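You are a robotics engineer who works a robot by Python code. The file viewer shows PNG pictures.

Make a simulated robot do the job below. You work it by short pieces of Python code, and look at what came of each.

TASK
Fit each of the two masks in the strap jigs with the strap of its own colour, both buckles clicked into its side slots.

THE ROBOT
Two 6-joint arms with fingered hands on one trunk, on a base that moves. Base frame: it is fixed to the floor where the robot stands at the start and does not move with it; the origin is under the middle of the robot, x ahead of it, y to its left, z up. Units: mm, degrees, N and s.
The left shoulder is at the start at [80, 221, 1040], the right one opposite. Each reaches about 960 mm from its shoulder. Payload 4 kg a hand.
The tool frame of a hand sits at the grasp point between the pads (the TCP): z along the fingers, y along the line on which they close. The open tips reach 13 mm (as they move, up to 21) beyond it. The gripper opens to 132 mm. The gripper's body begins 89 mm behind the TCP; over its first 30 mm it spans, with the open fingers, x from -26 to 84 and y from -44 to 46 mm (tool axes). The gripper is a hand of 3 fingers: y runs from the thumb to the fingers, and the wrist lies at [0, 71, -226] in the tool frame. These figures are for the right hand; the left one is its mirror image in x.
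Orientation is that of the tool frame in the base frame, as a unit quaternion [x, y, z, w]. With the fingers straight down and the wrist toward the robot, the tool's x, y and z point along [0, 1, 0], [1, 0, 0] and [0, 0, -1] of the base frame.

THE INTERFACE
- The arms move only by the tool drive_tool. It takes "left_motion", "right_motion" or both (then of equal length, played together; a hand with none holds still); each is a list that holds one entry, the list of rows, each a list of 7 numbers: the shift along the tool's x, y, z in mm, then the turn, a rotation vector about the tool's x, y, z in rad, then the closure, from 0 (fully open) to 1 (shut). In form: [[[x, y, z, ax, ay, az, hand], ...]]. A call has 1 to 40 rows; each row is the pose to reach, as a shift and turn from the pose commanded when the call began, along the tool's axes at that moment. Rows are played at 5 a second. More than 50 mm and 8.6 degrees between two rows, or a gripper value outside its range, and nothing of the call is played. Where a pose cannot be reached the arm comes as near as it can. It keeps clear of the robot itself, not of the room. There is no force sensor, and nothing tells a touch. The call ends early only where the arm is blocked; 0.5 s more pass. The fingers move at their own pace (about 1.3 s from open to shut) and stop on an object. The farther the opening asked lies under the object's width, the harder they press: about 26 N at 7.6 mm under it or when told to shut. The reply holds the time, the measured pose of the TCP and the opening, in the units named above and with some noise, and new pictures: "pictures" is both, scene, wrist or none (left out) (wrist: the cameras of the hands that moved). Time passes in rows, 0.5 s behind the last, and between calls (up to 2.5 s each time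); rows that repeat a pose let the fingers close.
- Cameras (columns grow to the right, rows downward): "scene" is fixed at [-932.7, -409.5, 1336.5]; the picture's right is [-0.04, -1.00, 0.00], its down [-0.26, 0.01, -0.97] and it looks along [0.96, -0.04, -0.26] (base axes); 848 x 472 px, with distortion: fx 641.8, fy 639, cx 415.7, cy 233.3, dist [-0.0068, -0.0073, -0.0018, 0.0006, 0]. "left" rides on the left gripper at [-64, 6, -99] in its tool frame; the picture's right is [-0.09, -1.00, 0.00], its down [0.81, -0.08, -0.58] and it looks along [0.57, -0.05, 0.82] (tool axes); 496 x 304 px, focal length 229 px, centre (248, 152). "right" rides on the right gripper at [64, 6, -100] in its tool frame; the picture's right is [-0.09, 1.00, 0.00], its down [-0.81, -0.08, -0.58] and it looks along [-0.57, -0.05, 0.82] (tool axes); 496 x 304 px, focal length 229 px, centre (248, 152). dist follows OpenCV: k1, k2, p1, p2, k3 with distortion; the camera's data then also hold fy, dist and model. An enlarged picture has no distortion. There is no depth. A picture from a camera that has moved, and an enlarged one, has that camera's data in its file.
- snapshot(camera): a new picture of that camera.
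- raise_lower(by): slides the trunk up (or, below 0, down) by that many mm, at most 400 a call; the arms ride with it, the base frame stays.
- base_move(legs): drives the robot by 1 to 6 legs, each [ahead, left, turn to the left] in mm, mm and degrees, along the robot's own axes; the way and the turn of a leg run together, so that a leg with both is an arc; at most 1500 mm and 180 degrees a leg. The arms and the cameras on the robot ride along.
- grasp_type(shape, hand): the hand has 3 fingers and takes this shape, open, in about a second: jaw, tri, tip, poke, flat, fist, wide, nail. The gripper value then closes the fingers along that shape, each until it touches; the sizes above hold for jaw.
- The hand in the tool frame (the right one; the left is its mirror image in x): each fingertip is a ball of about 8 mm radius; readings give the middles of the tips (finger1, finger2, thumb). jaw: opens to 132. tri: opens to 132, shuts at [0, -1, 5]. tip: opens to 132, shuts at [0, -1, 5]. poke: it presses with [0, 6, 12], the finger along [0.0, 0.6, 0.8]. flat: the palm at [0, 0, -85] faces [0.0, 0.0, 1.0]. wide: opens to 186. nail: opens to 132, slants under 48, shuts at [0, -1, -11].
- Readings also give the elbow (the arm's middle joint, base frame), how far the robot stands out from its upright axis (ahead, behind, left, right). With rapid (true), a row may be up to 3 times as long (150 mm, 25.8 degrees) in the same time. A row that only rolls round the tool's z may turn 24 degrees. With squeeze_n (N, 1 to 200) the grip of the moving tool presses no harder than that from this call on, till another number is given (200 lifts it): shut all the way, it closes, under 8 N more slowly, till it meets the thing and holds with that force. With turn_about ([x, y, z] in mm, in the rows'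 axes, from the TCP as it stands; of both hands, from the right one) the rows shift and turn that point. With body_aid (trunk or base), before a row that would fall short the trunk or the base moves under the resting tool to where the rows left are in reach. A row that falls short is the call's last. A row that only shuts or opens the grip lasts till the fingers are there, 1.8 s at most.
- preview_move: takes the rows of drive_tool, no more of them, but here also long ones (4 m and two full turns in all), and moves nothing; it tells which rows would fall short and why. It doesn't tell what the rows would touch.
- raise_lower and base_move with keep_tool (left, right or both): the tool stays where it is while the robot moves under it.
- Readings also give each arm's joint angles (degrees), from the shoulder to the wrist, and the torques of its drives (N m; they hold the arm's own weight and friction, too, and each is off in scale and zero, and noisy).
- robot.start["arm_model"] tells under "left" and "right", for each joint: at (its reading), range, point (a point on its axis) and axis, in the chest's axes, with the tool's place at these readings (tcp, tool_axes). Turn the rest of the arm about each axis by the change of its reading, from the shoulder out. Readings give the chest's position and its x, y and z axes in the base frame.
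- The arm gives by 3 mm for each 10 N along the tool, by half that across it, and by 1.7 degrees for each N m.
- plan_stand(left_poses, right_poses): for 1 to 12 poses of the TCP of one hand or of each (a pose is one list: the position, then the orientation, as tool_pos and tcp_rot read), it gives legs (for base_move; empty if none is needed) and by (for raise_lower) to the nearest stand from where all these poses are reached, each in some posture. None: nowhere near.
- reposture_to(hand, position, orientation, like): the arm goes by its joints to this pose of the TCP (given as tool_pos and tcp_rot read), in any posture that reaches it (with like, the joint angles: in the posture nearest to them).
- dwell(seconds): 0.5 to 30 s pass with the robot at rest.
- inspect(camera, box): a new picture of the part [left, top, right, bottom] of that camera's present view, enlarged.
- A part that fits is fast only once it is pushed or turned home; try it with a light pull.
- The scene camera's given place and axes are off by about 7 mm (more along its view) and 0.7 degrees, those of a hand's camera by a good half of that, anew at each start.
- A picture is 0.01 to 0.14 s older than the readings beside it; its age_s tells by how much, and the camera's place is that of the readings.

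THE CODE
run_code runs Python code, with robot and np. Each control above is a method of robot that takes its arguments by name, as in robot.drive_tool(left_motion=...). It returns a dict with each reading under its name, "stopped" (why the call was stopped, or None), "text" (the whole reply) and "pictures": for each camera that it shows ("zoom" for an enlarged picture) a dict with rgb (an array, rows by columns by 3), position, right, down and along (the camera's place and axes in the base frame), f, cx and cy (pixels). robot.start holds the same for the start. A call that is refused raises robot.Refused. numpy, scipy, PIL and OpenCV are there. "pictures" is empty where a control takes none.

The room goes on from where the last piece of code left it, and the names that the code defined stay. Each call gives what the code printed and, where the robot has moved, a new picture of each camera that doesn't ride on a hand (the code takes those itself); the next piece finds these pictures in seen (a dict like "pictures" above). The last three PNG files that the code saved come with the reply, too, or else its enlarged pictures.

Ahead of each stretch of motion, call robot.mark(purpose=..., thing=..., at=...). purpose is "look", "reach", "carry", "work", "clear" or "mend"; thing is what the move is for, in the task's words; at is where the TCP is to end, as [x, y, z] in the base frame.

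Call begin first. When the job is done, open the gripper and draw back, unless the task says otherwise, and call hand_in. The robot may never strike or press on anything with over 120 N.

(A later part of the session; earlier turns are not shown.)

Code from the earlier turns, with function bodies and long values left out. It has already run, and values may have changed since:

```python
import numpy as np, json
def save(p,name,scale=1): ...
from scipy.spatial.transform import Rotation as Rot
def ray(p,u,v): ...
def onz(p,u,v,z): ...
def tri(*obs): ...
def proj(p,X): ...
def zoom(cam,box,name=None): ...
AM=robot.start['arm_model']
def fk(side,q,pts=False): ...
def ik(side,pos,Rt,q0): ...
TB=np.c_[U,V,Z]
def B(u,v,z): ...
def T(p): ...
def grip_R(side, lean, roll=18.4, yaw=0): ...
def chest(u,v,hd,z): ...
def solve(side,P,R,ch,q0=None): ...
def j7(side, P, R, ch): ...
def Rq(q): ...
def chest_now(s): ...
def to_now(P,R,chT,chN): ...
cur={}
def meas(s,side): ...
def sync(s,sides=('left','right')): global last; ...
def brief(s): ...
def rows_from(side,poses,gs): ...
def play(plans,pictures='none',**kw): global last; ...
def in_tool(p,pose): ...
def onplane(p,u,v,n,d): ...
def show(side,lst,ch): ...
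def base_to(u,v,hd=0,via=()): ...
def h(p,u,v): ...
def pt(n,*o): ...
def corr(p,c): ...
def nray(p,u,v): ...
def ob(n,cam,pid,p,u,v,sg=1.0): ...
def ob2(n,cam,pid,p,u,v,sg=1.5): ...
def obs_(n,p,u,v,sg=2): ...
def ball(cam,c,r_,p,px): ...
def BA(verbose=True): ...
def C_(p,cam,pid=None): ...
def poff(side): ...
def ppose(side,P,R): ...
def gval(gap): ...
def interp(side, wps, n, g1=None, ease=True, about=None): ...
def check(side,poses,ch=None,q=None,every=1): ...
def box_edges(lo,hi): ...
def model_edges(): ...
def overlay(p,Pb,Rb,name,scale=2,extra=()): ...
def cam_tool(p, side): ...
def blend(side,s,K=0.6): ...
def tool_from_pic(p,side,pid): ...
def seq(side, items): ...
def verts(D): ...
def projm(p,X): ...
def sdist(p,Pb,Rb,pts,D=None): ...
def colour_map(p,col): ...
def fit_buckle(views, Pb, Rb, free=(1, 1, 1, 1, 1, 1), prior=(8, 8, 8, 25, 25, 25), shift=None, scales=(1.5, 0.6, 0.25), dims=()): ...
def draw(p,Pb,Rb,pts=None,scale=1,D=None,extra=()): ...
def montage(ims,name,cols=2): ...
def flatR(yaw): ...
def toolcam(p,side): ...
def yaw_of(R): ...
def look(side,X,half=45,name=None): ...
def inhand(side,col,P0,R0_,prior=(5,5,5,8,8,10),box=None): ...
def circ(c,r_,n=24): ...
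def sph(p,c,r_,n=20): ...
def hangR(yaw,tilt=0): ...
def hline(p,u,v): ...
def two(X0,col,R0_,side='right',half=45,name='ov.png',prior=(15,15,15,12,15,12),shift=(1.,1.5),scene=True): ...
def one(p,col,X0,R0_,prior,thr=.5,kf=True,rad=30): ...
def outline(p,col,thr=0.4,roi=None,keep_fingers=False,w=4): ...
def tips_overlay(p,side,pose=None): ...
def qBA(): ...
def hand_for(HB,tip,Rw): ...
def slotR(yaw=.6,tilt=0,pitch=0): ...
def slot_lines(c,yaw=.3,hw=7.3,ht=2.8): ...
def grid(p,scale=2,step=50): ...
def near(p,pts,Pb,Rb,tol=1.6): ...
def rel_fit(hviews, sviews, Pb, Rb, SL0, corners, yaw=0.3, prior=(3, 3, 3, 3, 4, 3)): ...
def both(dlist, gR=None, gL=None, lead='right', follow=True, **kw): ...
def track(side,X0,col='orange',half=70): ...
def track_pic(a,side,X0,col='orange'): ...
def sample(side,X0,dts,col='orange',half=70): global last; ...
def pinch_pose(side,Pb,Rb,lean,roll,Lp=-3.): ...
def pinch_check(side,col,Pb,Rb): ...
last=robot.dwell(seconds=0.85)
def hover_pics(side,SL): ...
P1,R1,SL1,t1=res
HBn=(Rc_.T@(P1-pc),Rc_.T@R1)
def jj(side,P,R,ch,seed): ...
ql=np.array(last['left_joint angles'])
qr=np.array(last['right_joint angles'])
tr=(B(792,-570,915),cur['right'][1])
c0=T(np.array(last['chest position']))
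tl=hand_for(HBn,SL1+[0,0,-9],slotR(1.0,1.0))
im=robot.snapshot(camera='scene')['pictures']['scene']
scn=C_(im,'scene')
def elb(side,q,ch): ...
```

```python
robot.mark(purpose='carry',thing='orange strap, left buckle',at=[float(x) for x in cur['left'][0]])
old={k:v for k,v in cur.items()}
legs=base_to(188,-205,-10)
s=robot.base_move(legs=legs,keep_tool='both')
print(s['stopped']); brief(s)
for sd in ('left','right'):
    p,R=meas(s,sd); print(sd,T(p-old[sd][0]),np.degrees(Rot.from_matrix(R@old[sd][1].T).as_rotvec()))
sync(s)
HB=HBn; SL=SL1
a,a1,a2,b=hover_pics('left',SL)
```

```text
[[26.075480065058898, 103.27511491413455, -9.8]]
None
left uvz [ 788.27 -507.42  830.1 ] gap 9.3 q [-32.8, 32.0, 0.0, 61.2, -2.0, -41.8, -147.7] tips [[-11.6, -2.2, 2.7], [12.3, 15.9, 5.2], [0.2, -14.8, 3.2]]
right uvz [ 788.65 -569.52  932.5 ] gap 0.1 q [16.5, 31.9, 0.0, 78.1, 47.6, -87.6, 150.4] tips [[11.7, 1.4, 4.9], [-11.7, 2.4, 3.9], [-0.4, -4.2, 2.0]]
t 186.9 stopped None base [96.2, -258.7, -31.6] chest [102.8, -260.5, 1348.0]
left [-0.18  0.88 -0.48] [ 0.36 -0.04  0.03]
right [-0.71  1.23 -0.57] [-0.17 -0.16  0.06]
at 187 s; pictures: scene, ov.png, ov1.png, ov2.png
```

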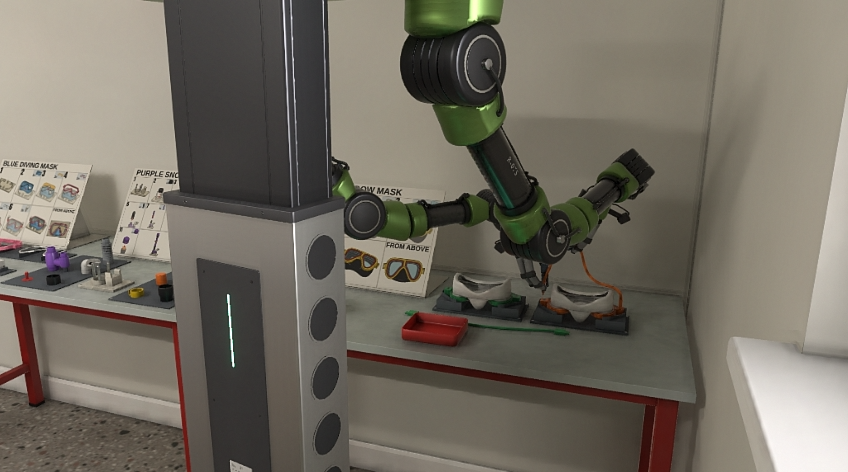

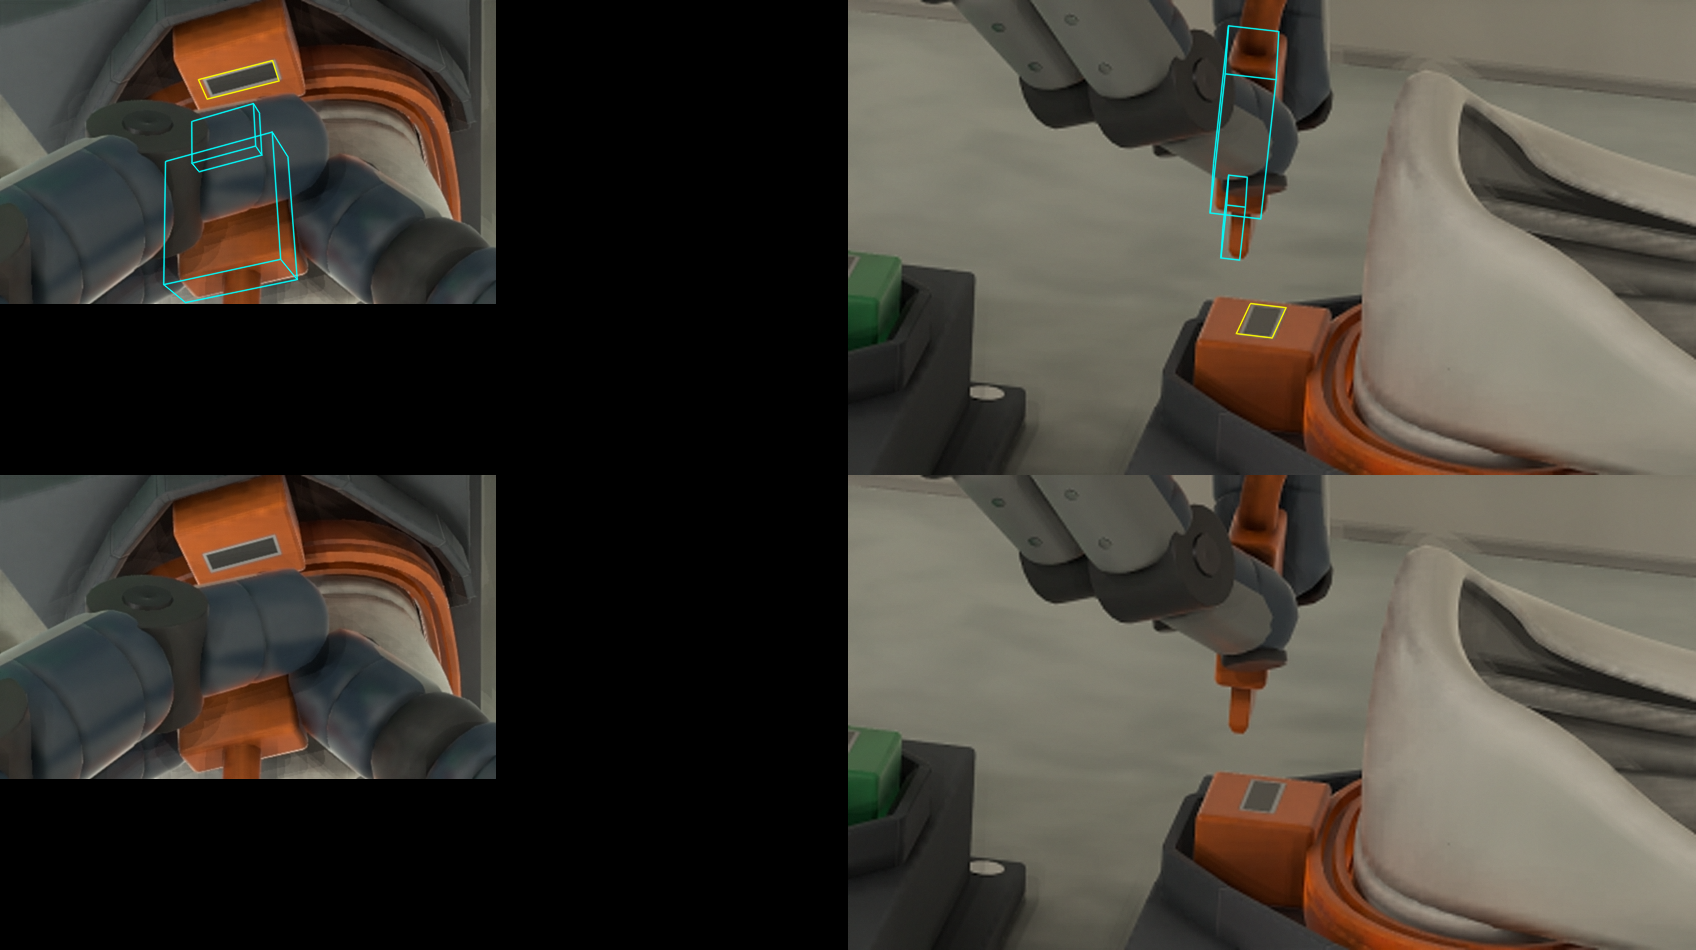

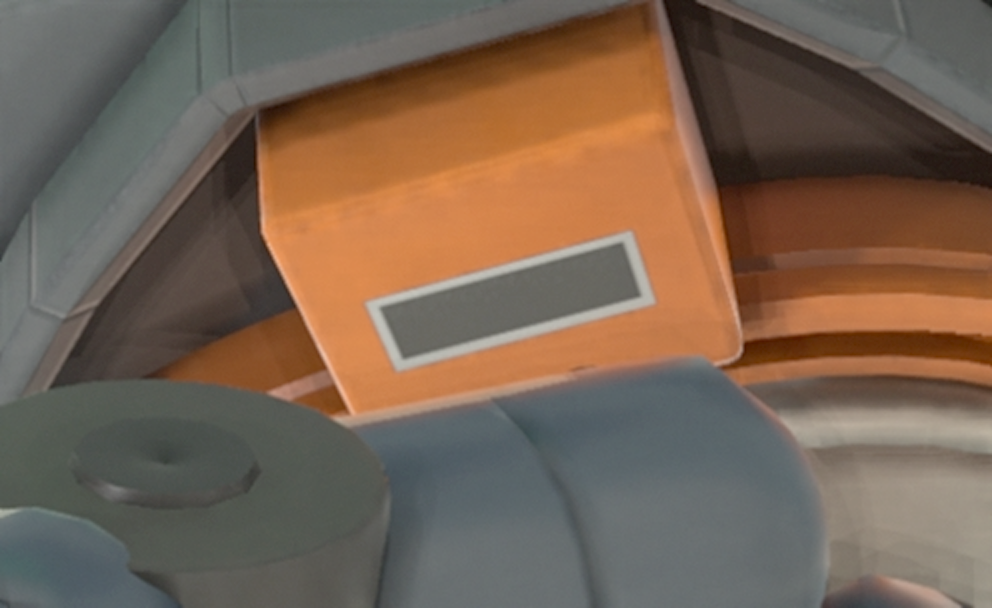

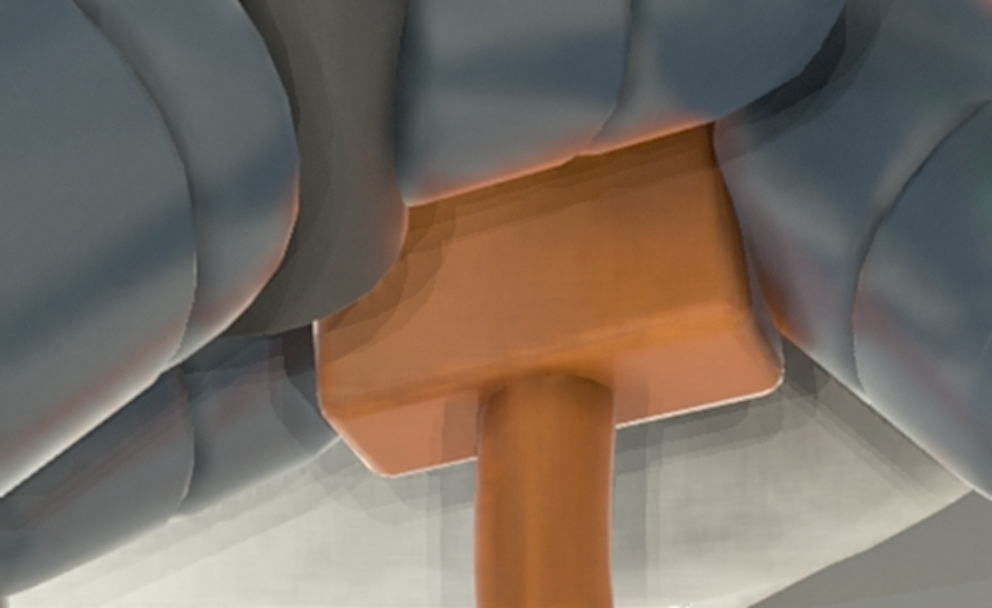

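```python
def refit(side,col,a1,a2,b,cpx,hpx,tol=3):
    pc,Rc_=cur[side]; Pb0,Rb0_=pc+Rc_@HB[0],Rc_@HB[1]
    pa1,pa2,pb=C_(a1,side),C_(a2,side),C_(b,'scene')
    hp=np.array(hpx)/2
    sp=near(pb,outline(pb,col,thr=.3,keep_fingers=True),Pb0,Rb0_,tol=tol)
    cs=[(pa1,1,xy,np.array(px)/2) for xy,px in cpx]
    P,R,SLx,t=rel_fit([(pa2,hp)],[(pb,sp)],Pb0,Rb0_,SL,cs)
    montage([draw(pb,P,R,sp,extra=slot_lines(SLx)),draw(pa2,P+t,R,hp),draw(pa1,P+t,R,extra=slot_lines(SLx+t))],'ov.png')
    return P,R,SLx,t
LC=[(-7.3,2.85),(7.3,2.85),(7.3,-2.85),(-7.3,-2.85)]
P1,R1,SL1,t1=refit('left','orange',a1,a2,b,zip(LC,[(365,302),(632,231),(656,303),(398,371)]),[(314,325),(317,380),(321,415),(345,442),(375,471),(390,476),(430,467),(474,458),(620,428),(700,411),(768,396),(783,378),(781,345)])
pc,Rc_=cur['left']
HBn=(Rc_.T@(P1-pc),Rc_.T@R1); print(HBn[0],HB[0])
for dz in (4,-9,-15): check('left',[hand_for(HBn,SL1+[0,0,dz],slotR(.3))])
```

```text
inl ['13/13', '98/141'] corner res [-0.03 -0.13  0.08 -0.04  0.06  0.15 -0.1   0.03] t [ 0.24 -0.89 -0.9 ] slot [ 787.67 -515.92  792.68]
tip - slot [-2.04  3.73 12.78] yaw 4.4 L [  1.76   2.03 -57.24]
[4.38 1.75 5.75] [4.2  3.25 5.2 ]
left q min [ -31.   34.   55.    8.  -38. -157.    0.] max [ -31.   34.   55.    8.  -38. -157.    0.] end [ -31.   34.   55.    8.  -38. -157.    0.]
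left q min [ -31.   35.   52.    9.  -36. -158.    0.] max [ -31.   35.   52.    9.  -36. -158.    0.] end [ -31.   35.   52.    9.  -36. -158.    0.]
left q min [ -31.   35.   50.    9.  -35. -158.    0.] max [ -31.   35.   50.    9.  -35. -158.    0.] end [ -31.   35.   50.    9.  -35. -158.    0.]
at 187 s; pictures: ov.png
```

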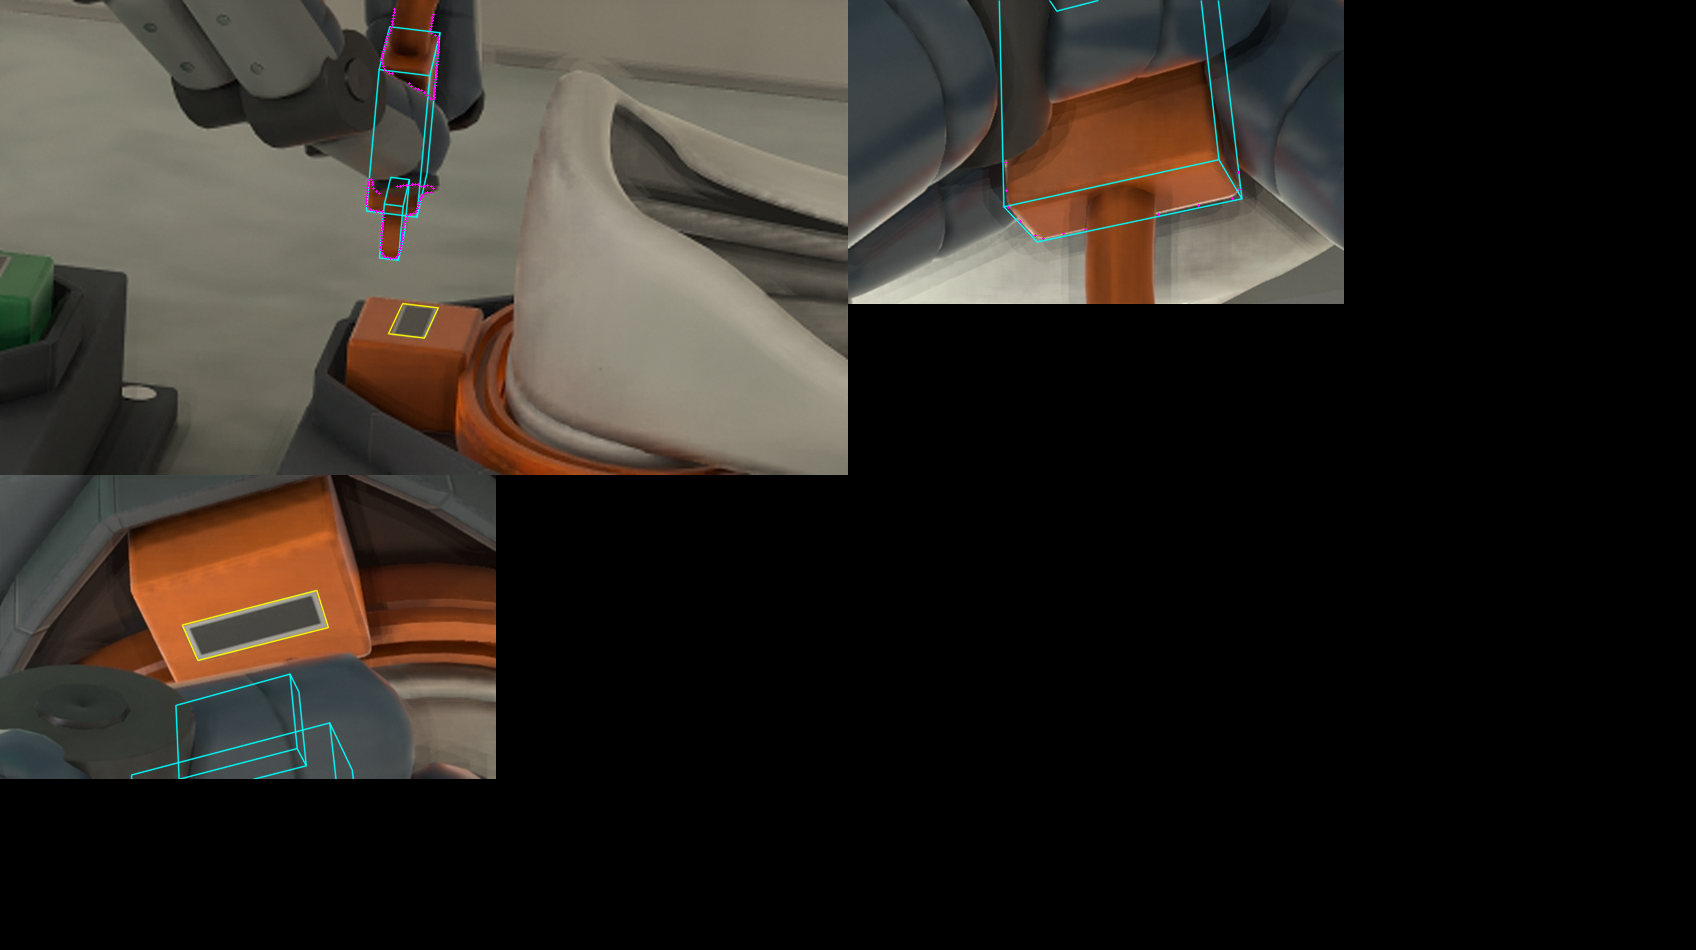

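```python
HB=HBn; SL=SL1
tgt=hand_for(HB,SL+[0,0,3],slotR(.3))
robot.mark(purpose='carry',thing='orange strap, left buckle',at=[float(x) for x in tgt[0]])
pl=interp('left',[tgt],4); pr=interp('right',[(cur['right'][0]+B(1,2,-8),cur['right'][1])],4)
s=play({'left':pl,'right':pr}); brief(s)
a,a1,a2,b=hover_pics('left',SL)
```

```text
left err [-2.22  0.38 -0.24] 0.19 deg
right err [ 0.21 -1.53  1.4 ] 0.16 deg
left uvz [ 789.23 -510.16  819.8 ] gap 9.3 q [-31.1, 33.7, 0.0, 56.1, 7.7, -38.5, -156.9] tips [[-11.6, -2.2, 2.7], [12.3, 15.9, 5.2], [0.2, -14.8, 3.2]]
right uvz [ 789.86 -569.05  925.9 ] gap 0.1 q [16.3, 31.5, 0.0, 77.3, 47.6, -86.7, 149.8] tips [[11.7, 1.4, 4.9], [-11.7, 2.4, 3.9], [-0.4, -4.2, 2.0]]
t 188.2 stopped None base [96.1, -258.9, -31.6] chest [102.6, -260.6, 1348.0]
at 188 s; pictures: scene, ov.png, ov1.png, ov2.png
```

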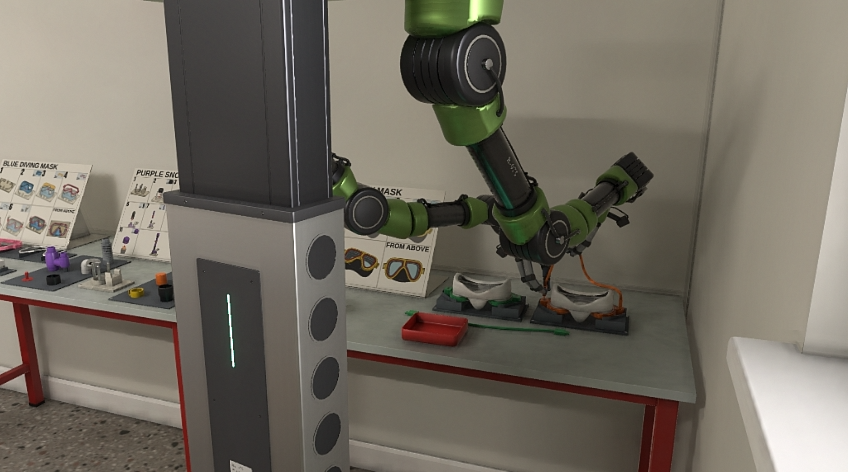

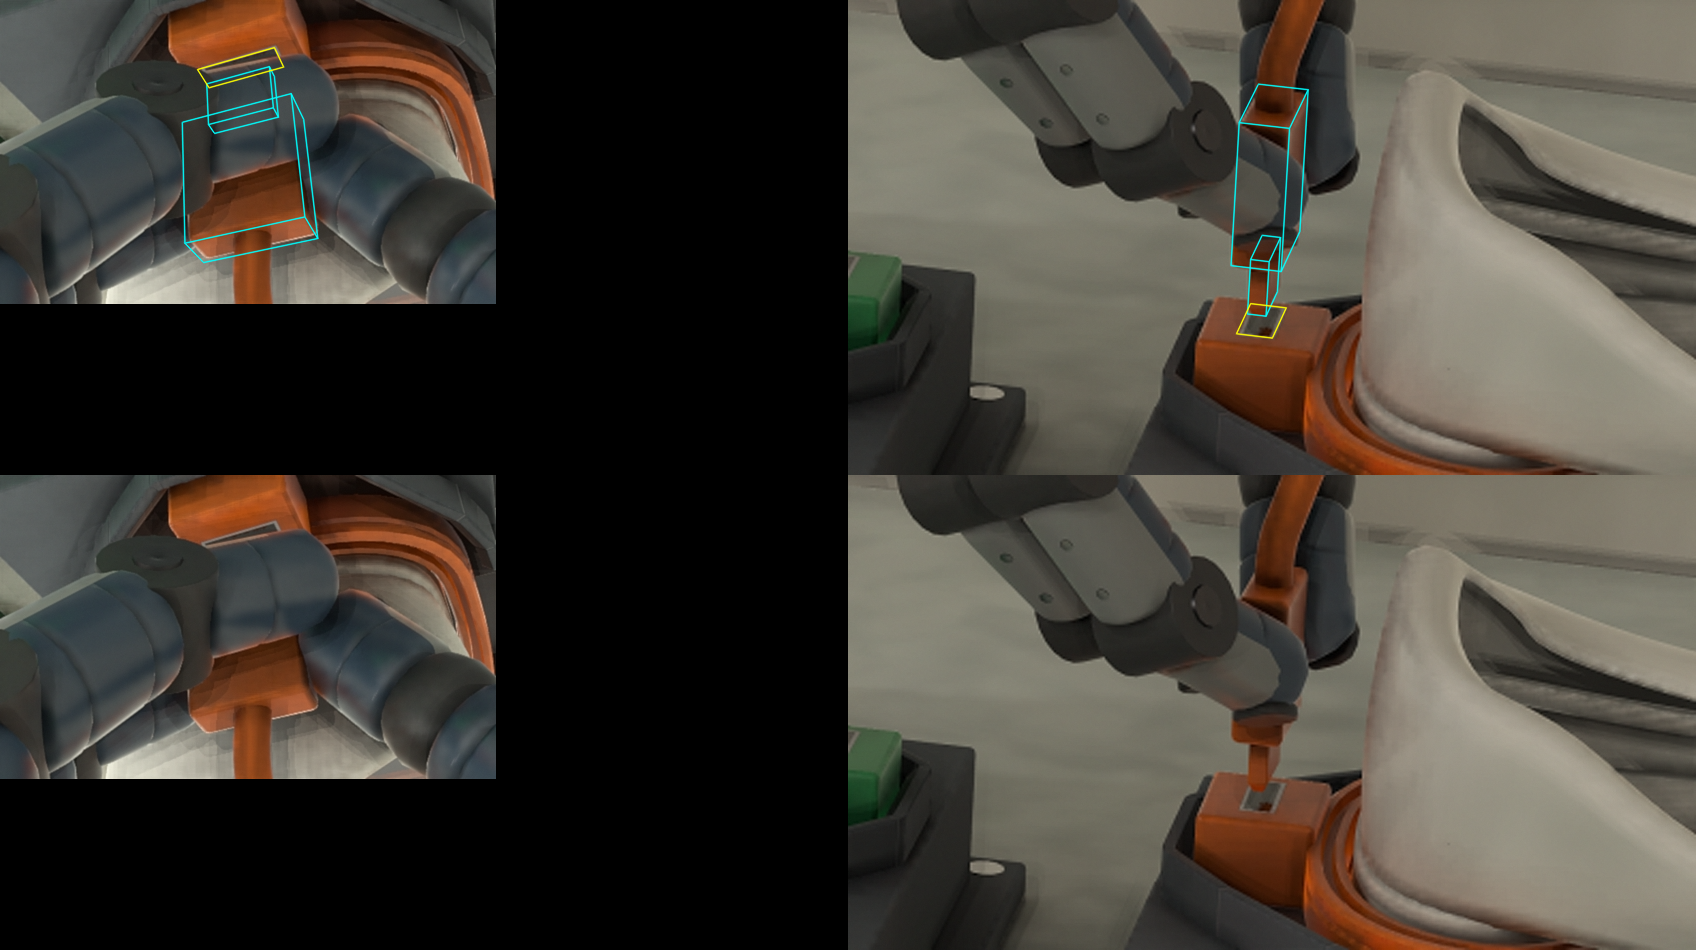

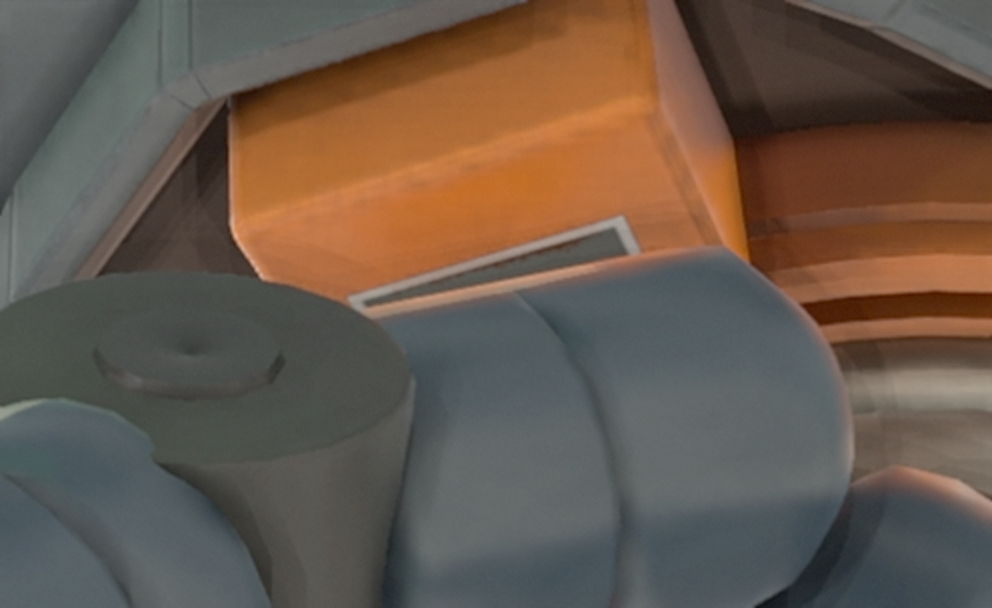

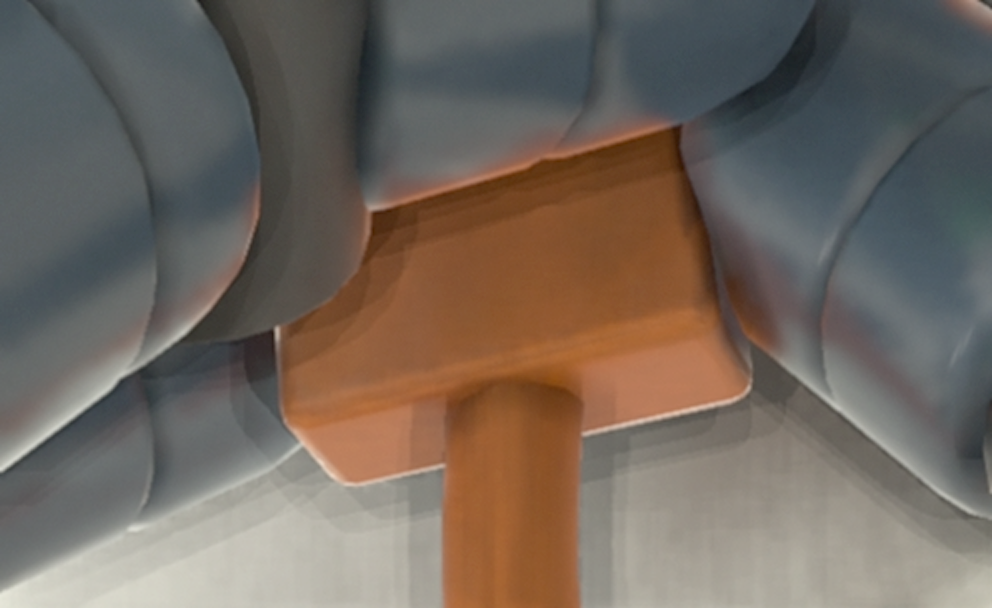

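```python
P1,R1,SL1,t1=refit('left','orange',a1,a2,b,zip(LC[:2],[(347,298),(623,215)]),[(276,330),(279,380),(283,422),(310,450),(338,480),(352,486),(400,476),(440,467),(590,435),(660,420),(738,402),(752,385),(749,350)],tol=1.5)
z=look('scene',SL+[0,0,5],10,'z.png')
```

```text
inl ['13/13', '95/130'] corner res [-0.08 -0.08  0.07  0.08] t [-0.11 -1.05 -1.13] slot [ 787.96 -515.9   792.57]
tip - slot [-0.65 -0.16  2.74] yaw -0.4 L [ -0.3   -0.34 -57.3 ]
at 188 s; pictures: ov.png, z.png
```

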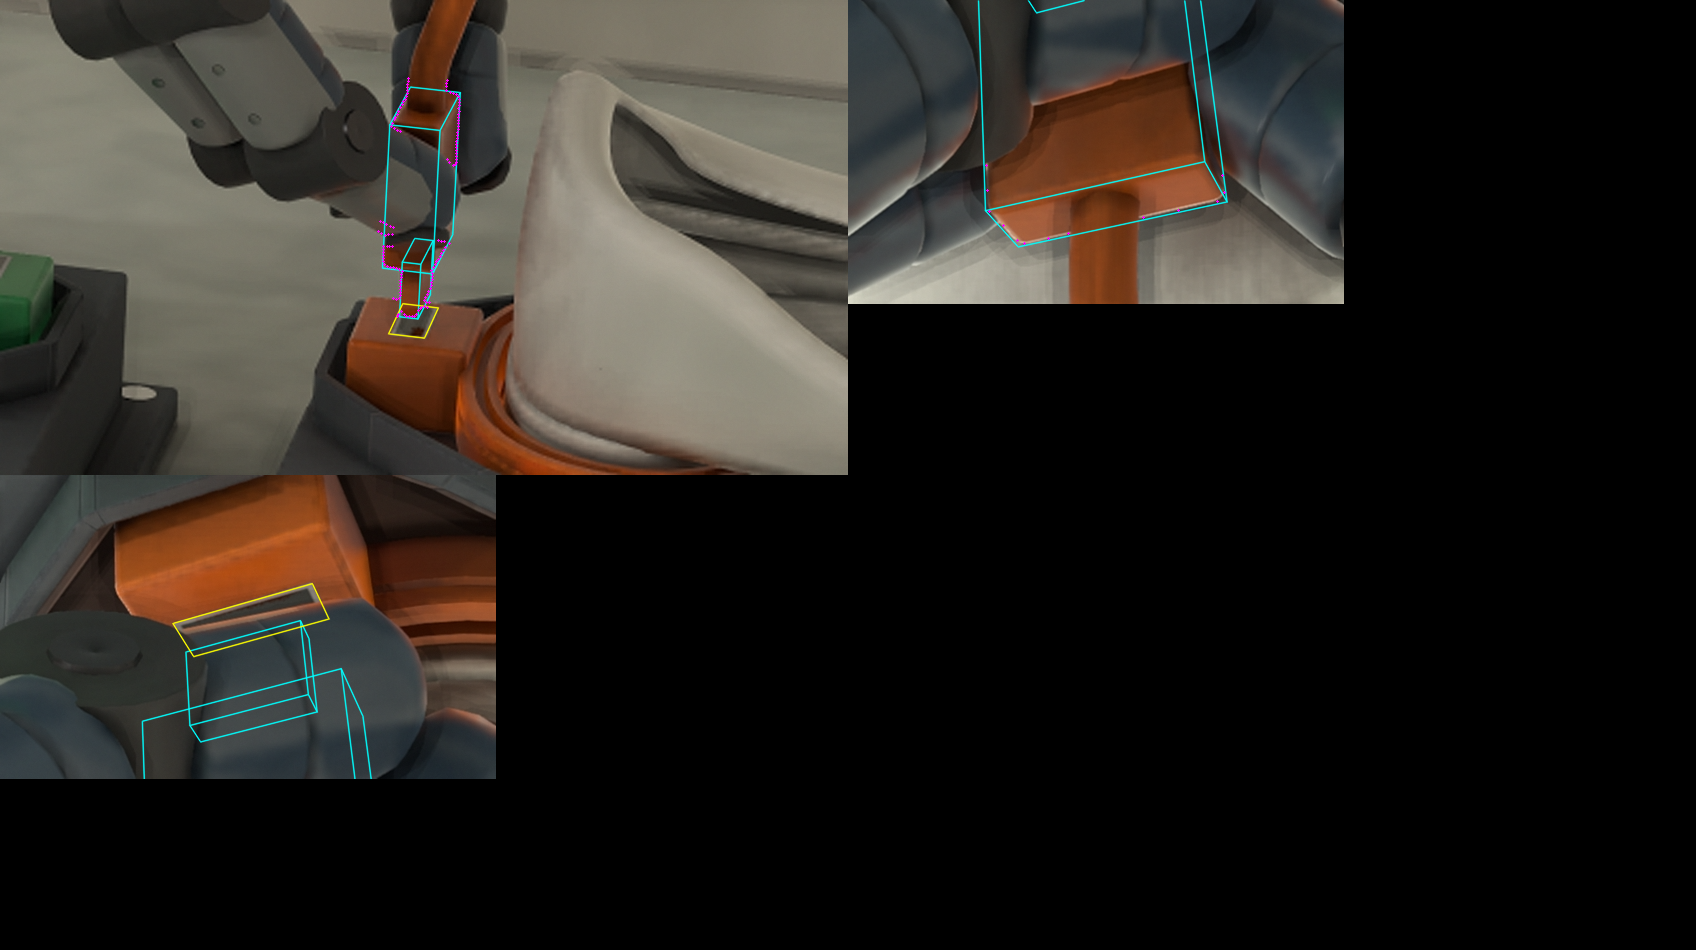

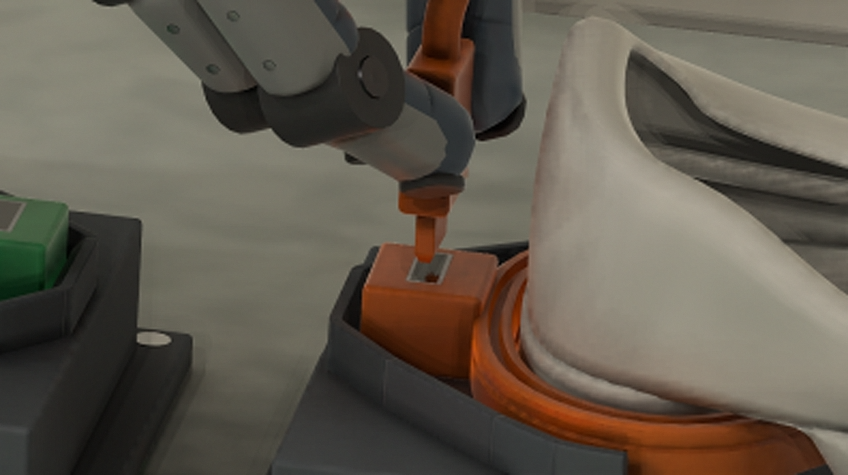

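```python
SL=SL1; pc,Rc_=cur['left']; HB=(Rc_.T@(P1-pc),Rc_.T@R1)
robot.mark(purpose='work',thing='orange strap, left buckle into its slot',at=[float(x) for x in pc+B(.6,.1,-17)])
s=both([(.6,.1,-1.5),(.6,.1,-4),(.6,.1,-7)],lead='left'); brief(s)
def state(side,SL,name='ov.png'):
    b=look('scene',SL+[0,0,12],20); a=look(side,SL+[0,0,15],75)
    pc,Rc_=cur[side]; seat=(SL+[0,0,11.9],slotR(.3))
    montage([draw(C_(b,'scene'),pc+Rc_@HB[0],Rc_@HB[1],extra=slot_lines(SL)),b['rgb'],a['rgb'],draw(C_(b,'scene'),*seat)],name); return a,b
a,b=state('left',SL)
```

```text
left err [-0.96  0.46  0.46] 0.19 deg
right err [ 0.02 -2.11  0.  ] 0.16 deg
left uvz [ 791.09 -509.97  813.5 ] gap 9.3 q [-31.0, 34.0, 0.0, 54.2, 8.1, -37.0, -157.4] tips [[-11.6, -2.2, 2.7], [12.3, 15.9, 5.2], [0.2, -14.8, 3.2]]
right uvz [ 790.27 -569.54  917.5 ] gap 0.1 q [16.3, 31.3, 0.0, 76.3, 47.6, -85.9, 148.9] tips [[11.7, 1.4, 4.9], [-11.7, 2.4, 3.9], [-0.4, -4.2, 2.0]]
t 189.3 stopped None base [96.1, -258.8, -31.6] chest [102.6, -260.6, 1348.0]
at 189 s; pictures: scene, ov.png
```

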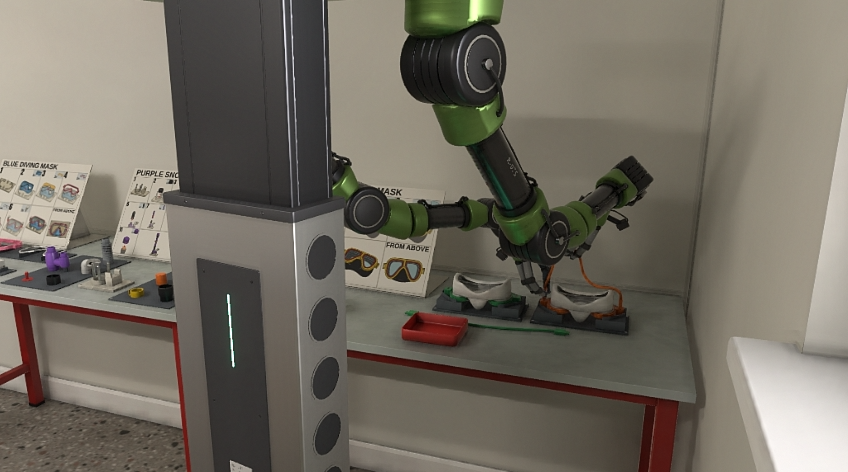

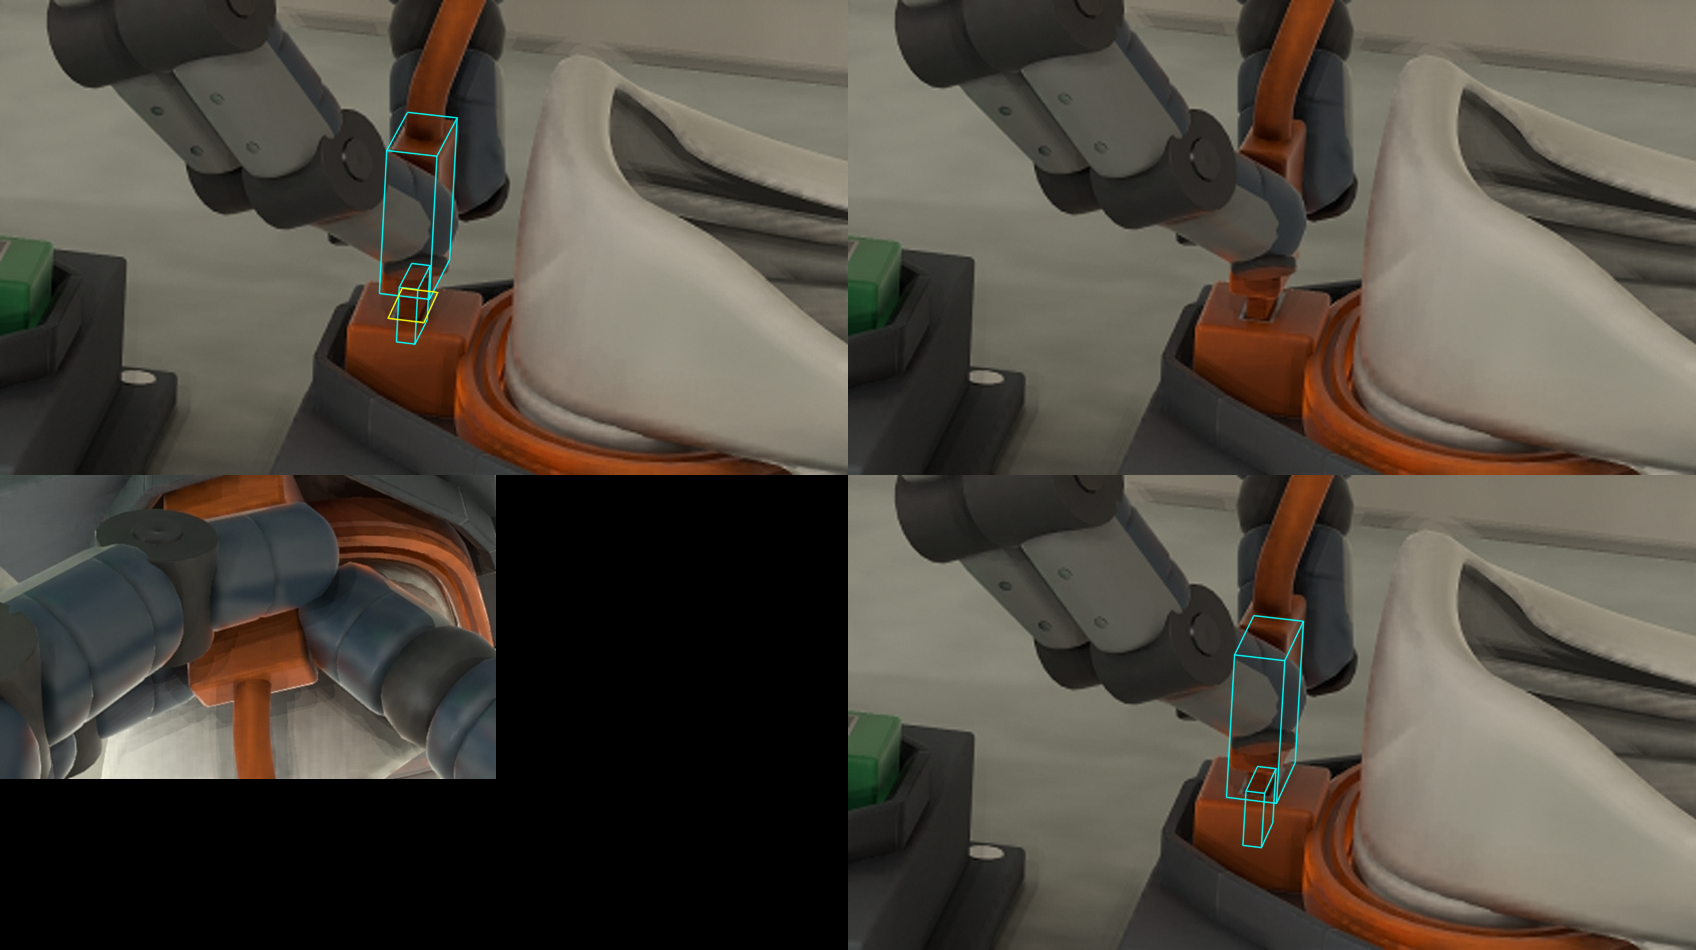

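```python
z0=cur['left'][0][2]
s=both([(0,0,-3),(0,0,-5.5),(0,0,-8),(0,0,-10),(0,0,-10)],lead='left'); brief(s)
a,b=state('left',SL)
```

```text
left err [-1.05 -0.43  5.36] 0.27 deg
right err [ 0.09 -0.37  1.4 ] 0.0 deg
left uvz [ 791.   -510.86  808.4 ] gap 9.4 q [-31.0, 34.7, 0.0, 52.0, 8.6, -35.5, -157.9] tips [[-11.6, -2.2, 2.7], [12.3, 15.9, 5.2], [-0.5, -14.0, 2.8]]
right uvz [ 790.34 -567.79  908.9 ] gap 0.1 q [16.3, 31.2, 0.0, 74.9, 47.7, -84.8, 147.8] tips [[11.7, 1.4, 4.9], [-11.7, 2.4, 3.9], [-0.4, -4.2, 2.0]]
t 191.1 stopped None base [96.1, -258.8, -31.6] chest [101.4, -259.2, 1348.2]
at 191 s; pictures: scene, ov.png
```

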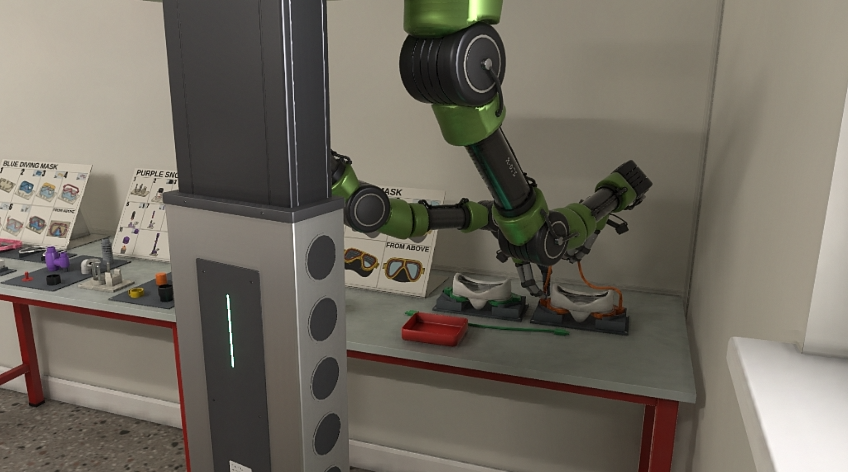

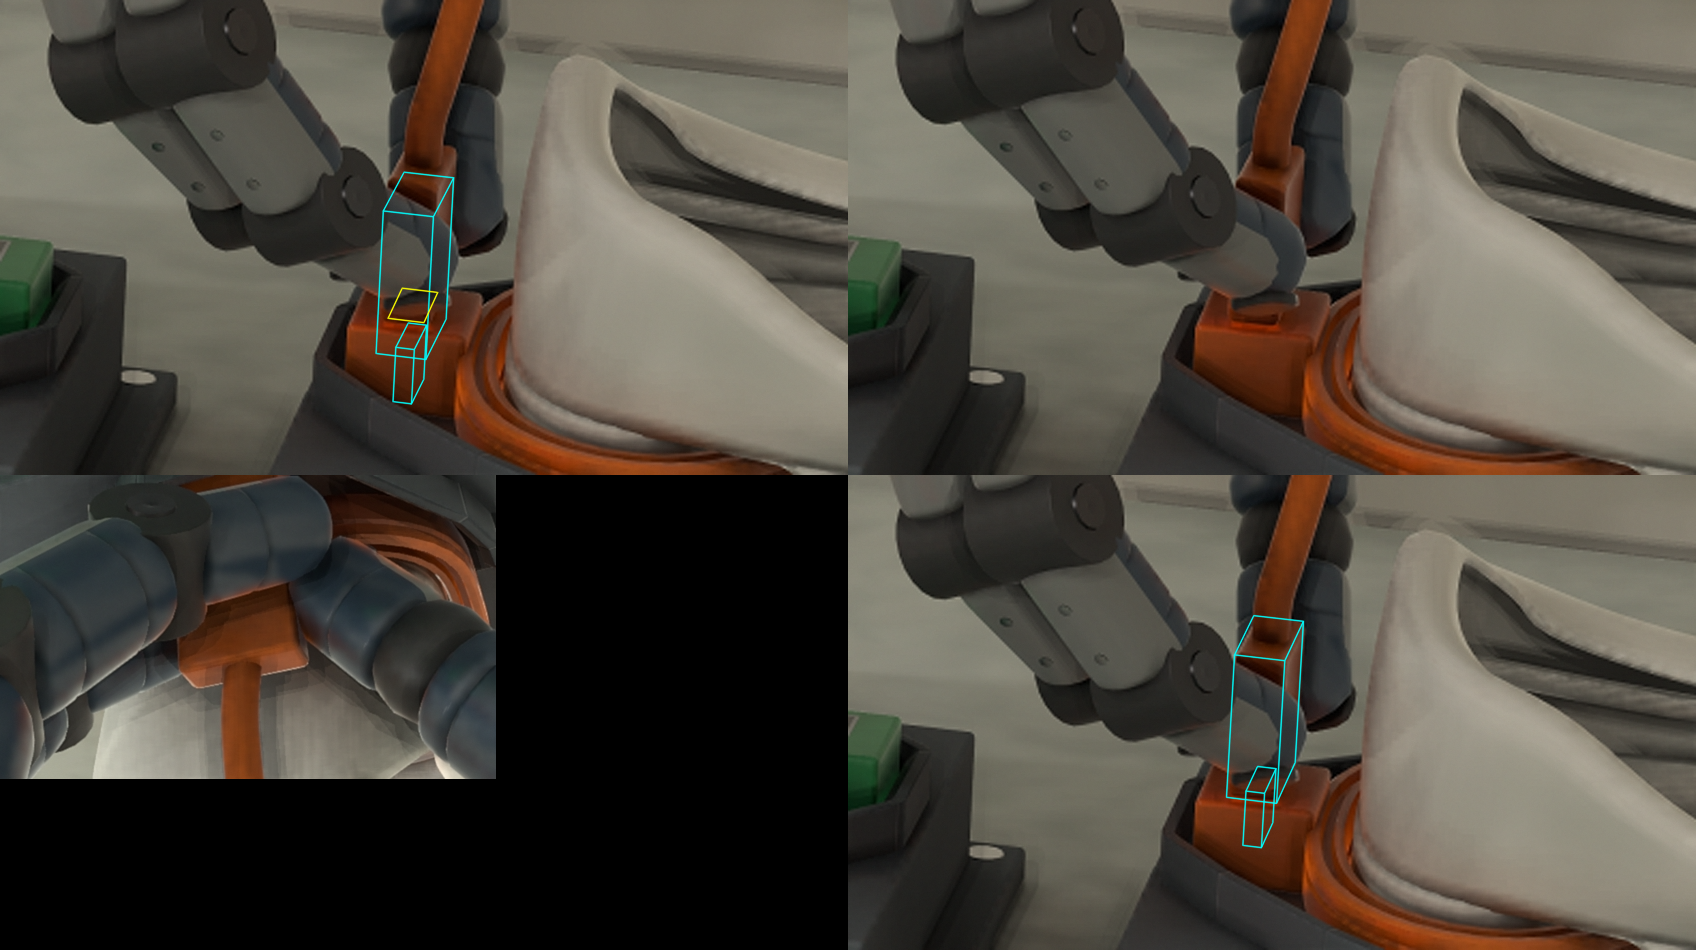

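```python
b0=b
robot.mark(purpose='work',thing='orange strap, left buckle: light pull',at=[float(x) for x in cur['left'][0]+B(0,0,9)])
s=both([(0,0,4),(0,0,7),(0,0,9)],lead='left'); brief(s)
b=look('scene',SL+[0,0,12],20)
montage([b0['rgb'],b['rgb']],'ov.png')
```

```text
left err [-0.53  0.74 -0.24] 0.3 deg
right err [ 0.1  -1.22 -0.8 ] 0.16 deg
left uvz [ 791.52 -509.7   811.8 ] gap 9.3 q [-31.0, 34.2, 0.0, 53.9, 7.9, -37.1, -157.3] tips [[-11.6, -2.2, 2.7], [12.3, 15.9, 5.2], [-0.6, -14.7, 3.7]]
right uvz [ 790.35 -568.65  915.7 ] gap 0.1 q [16.3, 31.3, 0.0, 76.2, 47.6, -85.7, 148.8] tips [[11.7, 1.4, 4.9], [-11.7, 2.4, 3.9], [-0.4, -4.2, 2.0]]
t 192.2 stopped None base [96.1, -258.9, -31.6] chest [102.6, -259.8, 1348.3]
at 192 s; pictures: scene, ov.png
```

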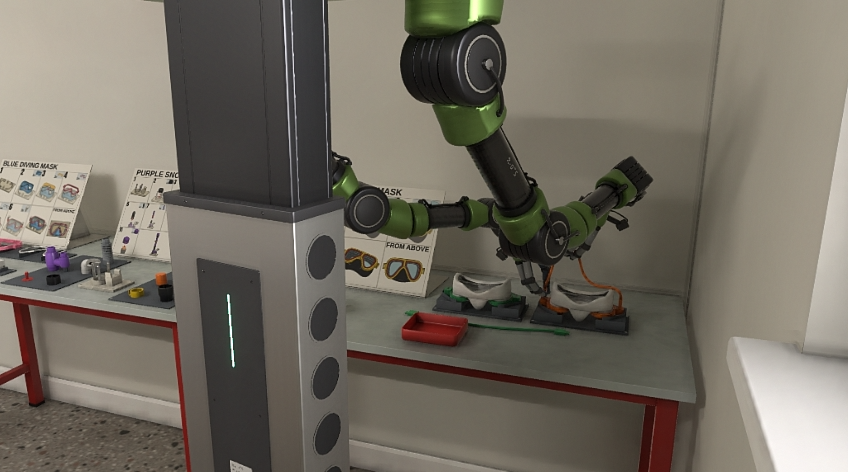

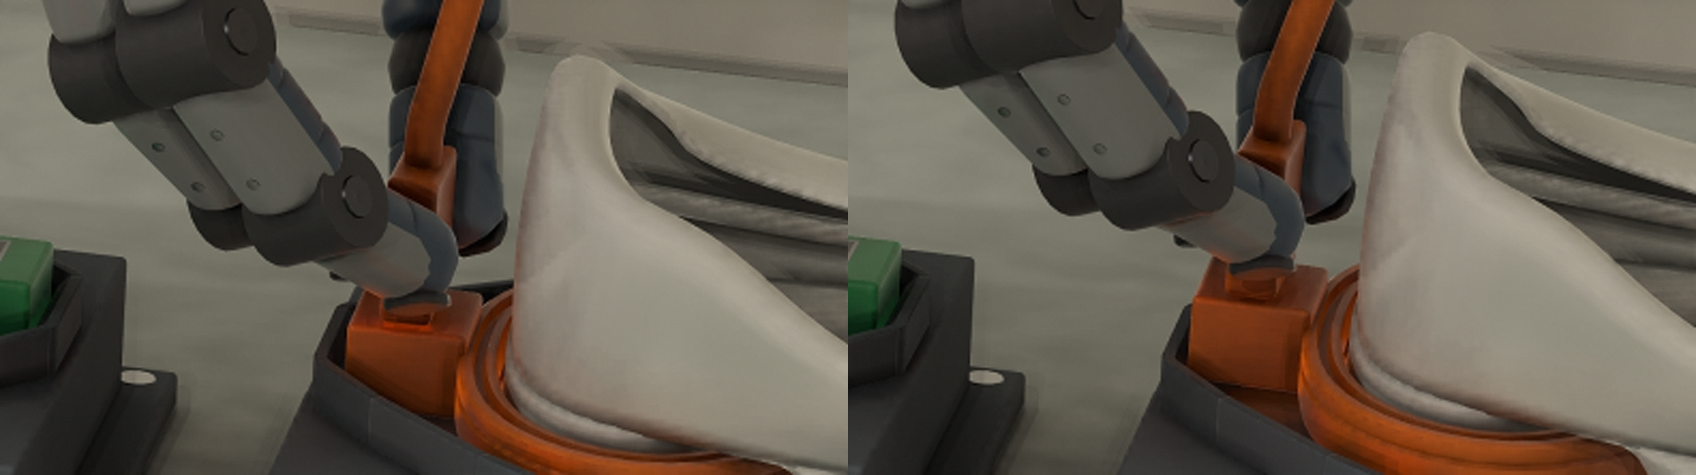

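```python
pL,RL=cur['left']; pR,RR=cur['right']
g40=gval(40)
# check the right hand's way first
tR=(B(868,-592,885),RR); check('right',interp('right',[tR],6)[0])
robot.mark(purpose='clear',thing='orange strap, left buckle',at=[float(x) for x in pL+B(0,0,-5)-RL[:,2]*60])
s=both([(0,0,-3),(0,0,-5),(0,0,-5),(0,0,-4.5),(0,0,-4.5)],gL=[1,1,g40,g40,g40],lead='left'); brief(s)
pL,RL=cur['left']
s=play({'left':interp('left',[(pL-RL[:,2]*60,RL)],5)}); brief(s)
b=look('scene',B(790,-600,830),70,'z.png')
b2=look('scene',SL+[0,0,12],20); montage([draw(C_(b2,'scene'),SL+[0,0,11.9],slotR(.3)),b2['rgb']],'ov.png')
```

```text
right q min [ 15.  33.  40.  48. -84. 135.   0.] max [ 16.  49.  72.  50. -72. 147.   0.] end [ 15.  49.  40.  50. -72. 135.   0.]
left err [-0.02 -0.03  0.76] 0.3 deg
right err [ 0.52 -0.09  0.7 ] 0.16 deg
left uvz [ 792.03 -510.46  808.3 ] gap 41.6 q [-31.0, 34.3, 0.0, 53.0, 8.1, -36.3, -157.6] tips [[-11.9, 28.4, 4.7], [12.4, 27.6, 4.9], [-0.7, -29.4, 5.2]]
right uvz [ 790.77 -567.52  912.7 ] gap 0.1 q [16.2, 31.2, 0.0, 75.5, 47.6, -85.2, 148.3] tips [[11.7, 1.4, 4.9], [-11.7, 2.4, 3.9], [-0.4, -4.2, 2.0]]
t 195.1 stopped None base [96.1, -258.8, -31.6] chest [102.5, -259.7, 1348.3]
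left err [-1.22  0.66  1.03] 0.32 deg
left uvz [ 795.86 -483.96  862.5 ] gap 41.6 q [-28.8, 30.9, 0.0, 67.9, 8.8, -47.9, -158.3] tips [[-11.9, 28.4, 4.7], [12.4, 27.6, 4.9], [-0.7, -29.4, 5.2]]
right uvz [ 790.64 -567.46  912.7 ] gap 0.1 q [16.2, 31.2, 0.0, 75.5, 47.7, -85.2, 148.3] tips [[11.7, 1.4, 4.9], [-11.7, 2.4, 3.9], [-0.4, -4.2, 2.0]]
t 196.5 stopped None base [96.1, -258.8, -31.6] chest [102.5, -259.5, 1348.3]
at 197 s; pictures: scene, z.png, ov.png
```

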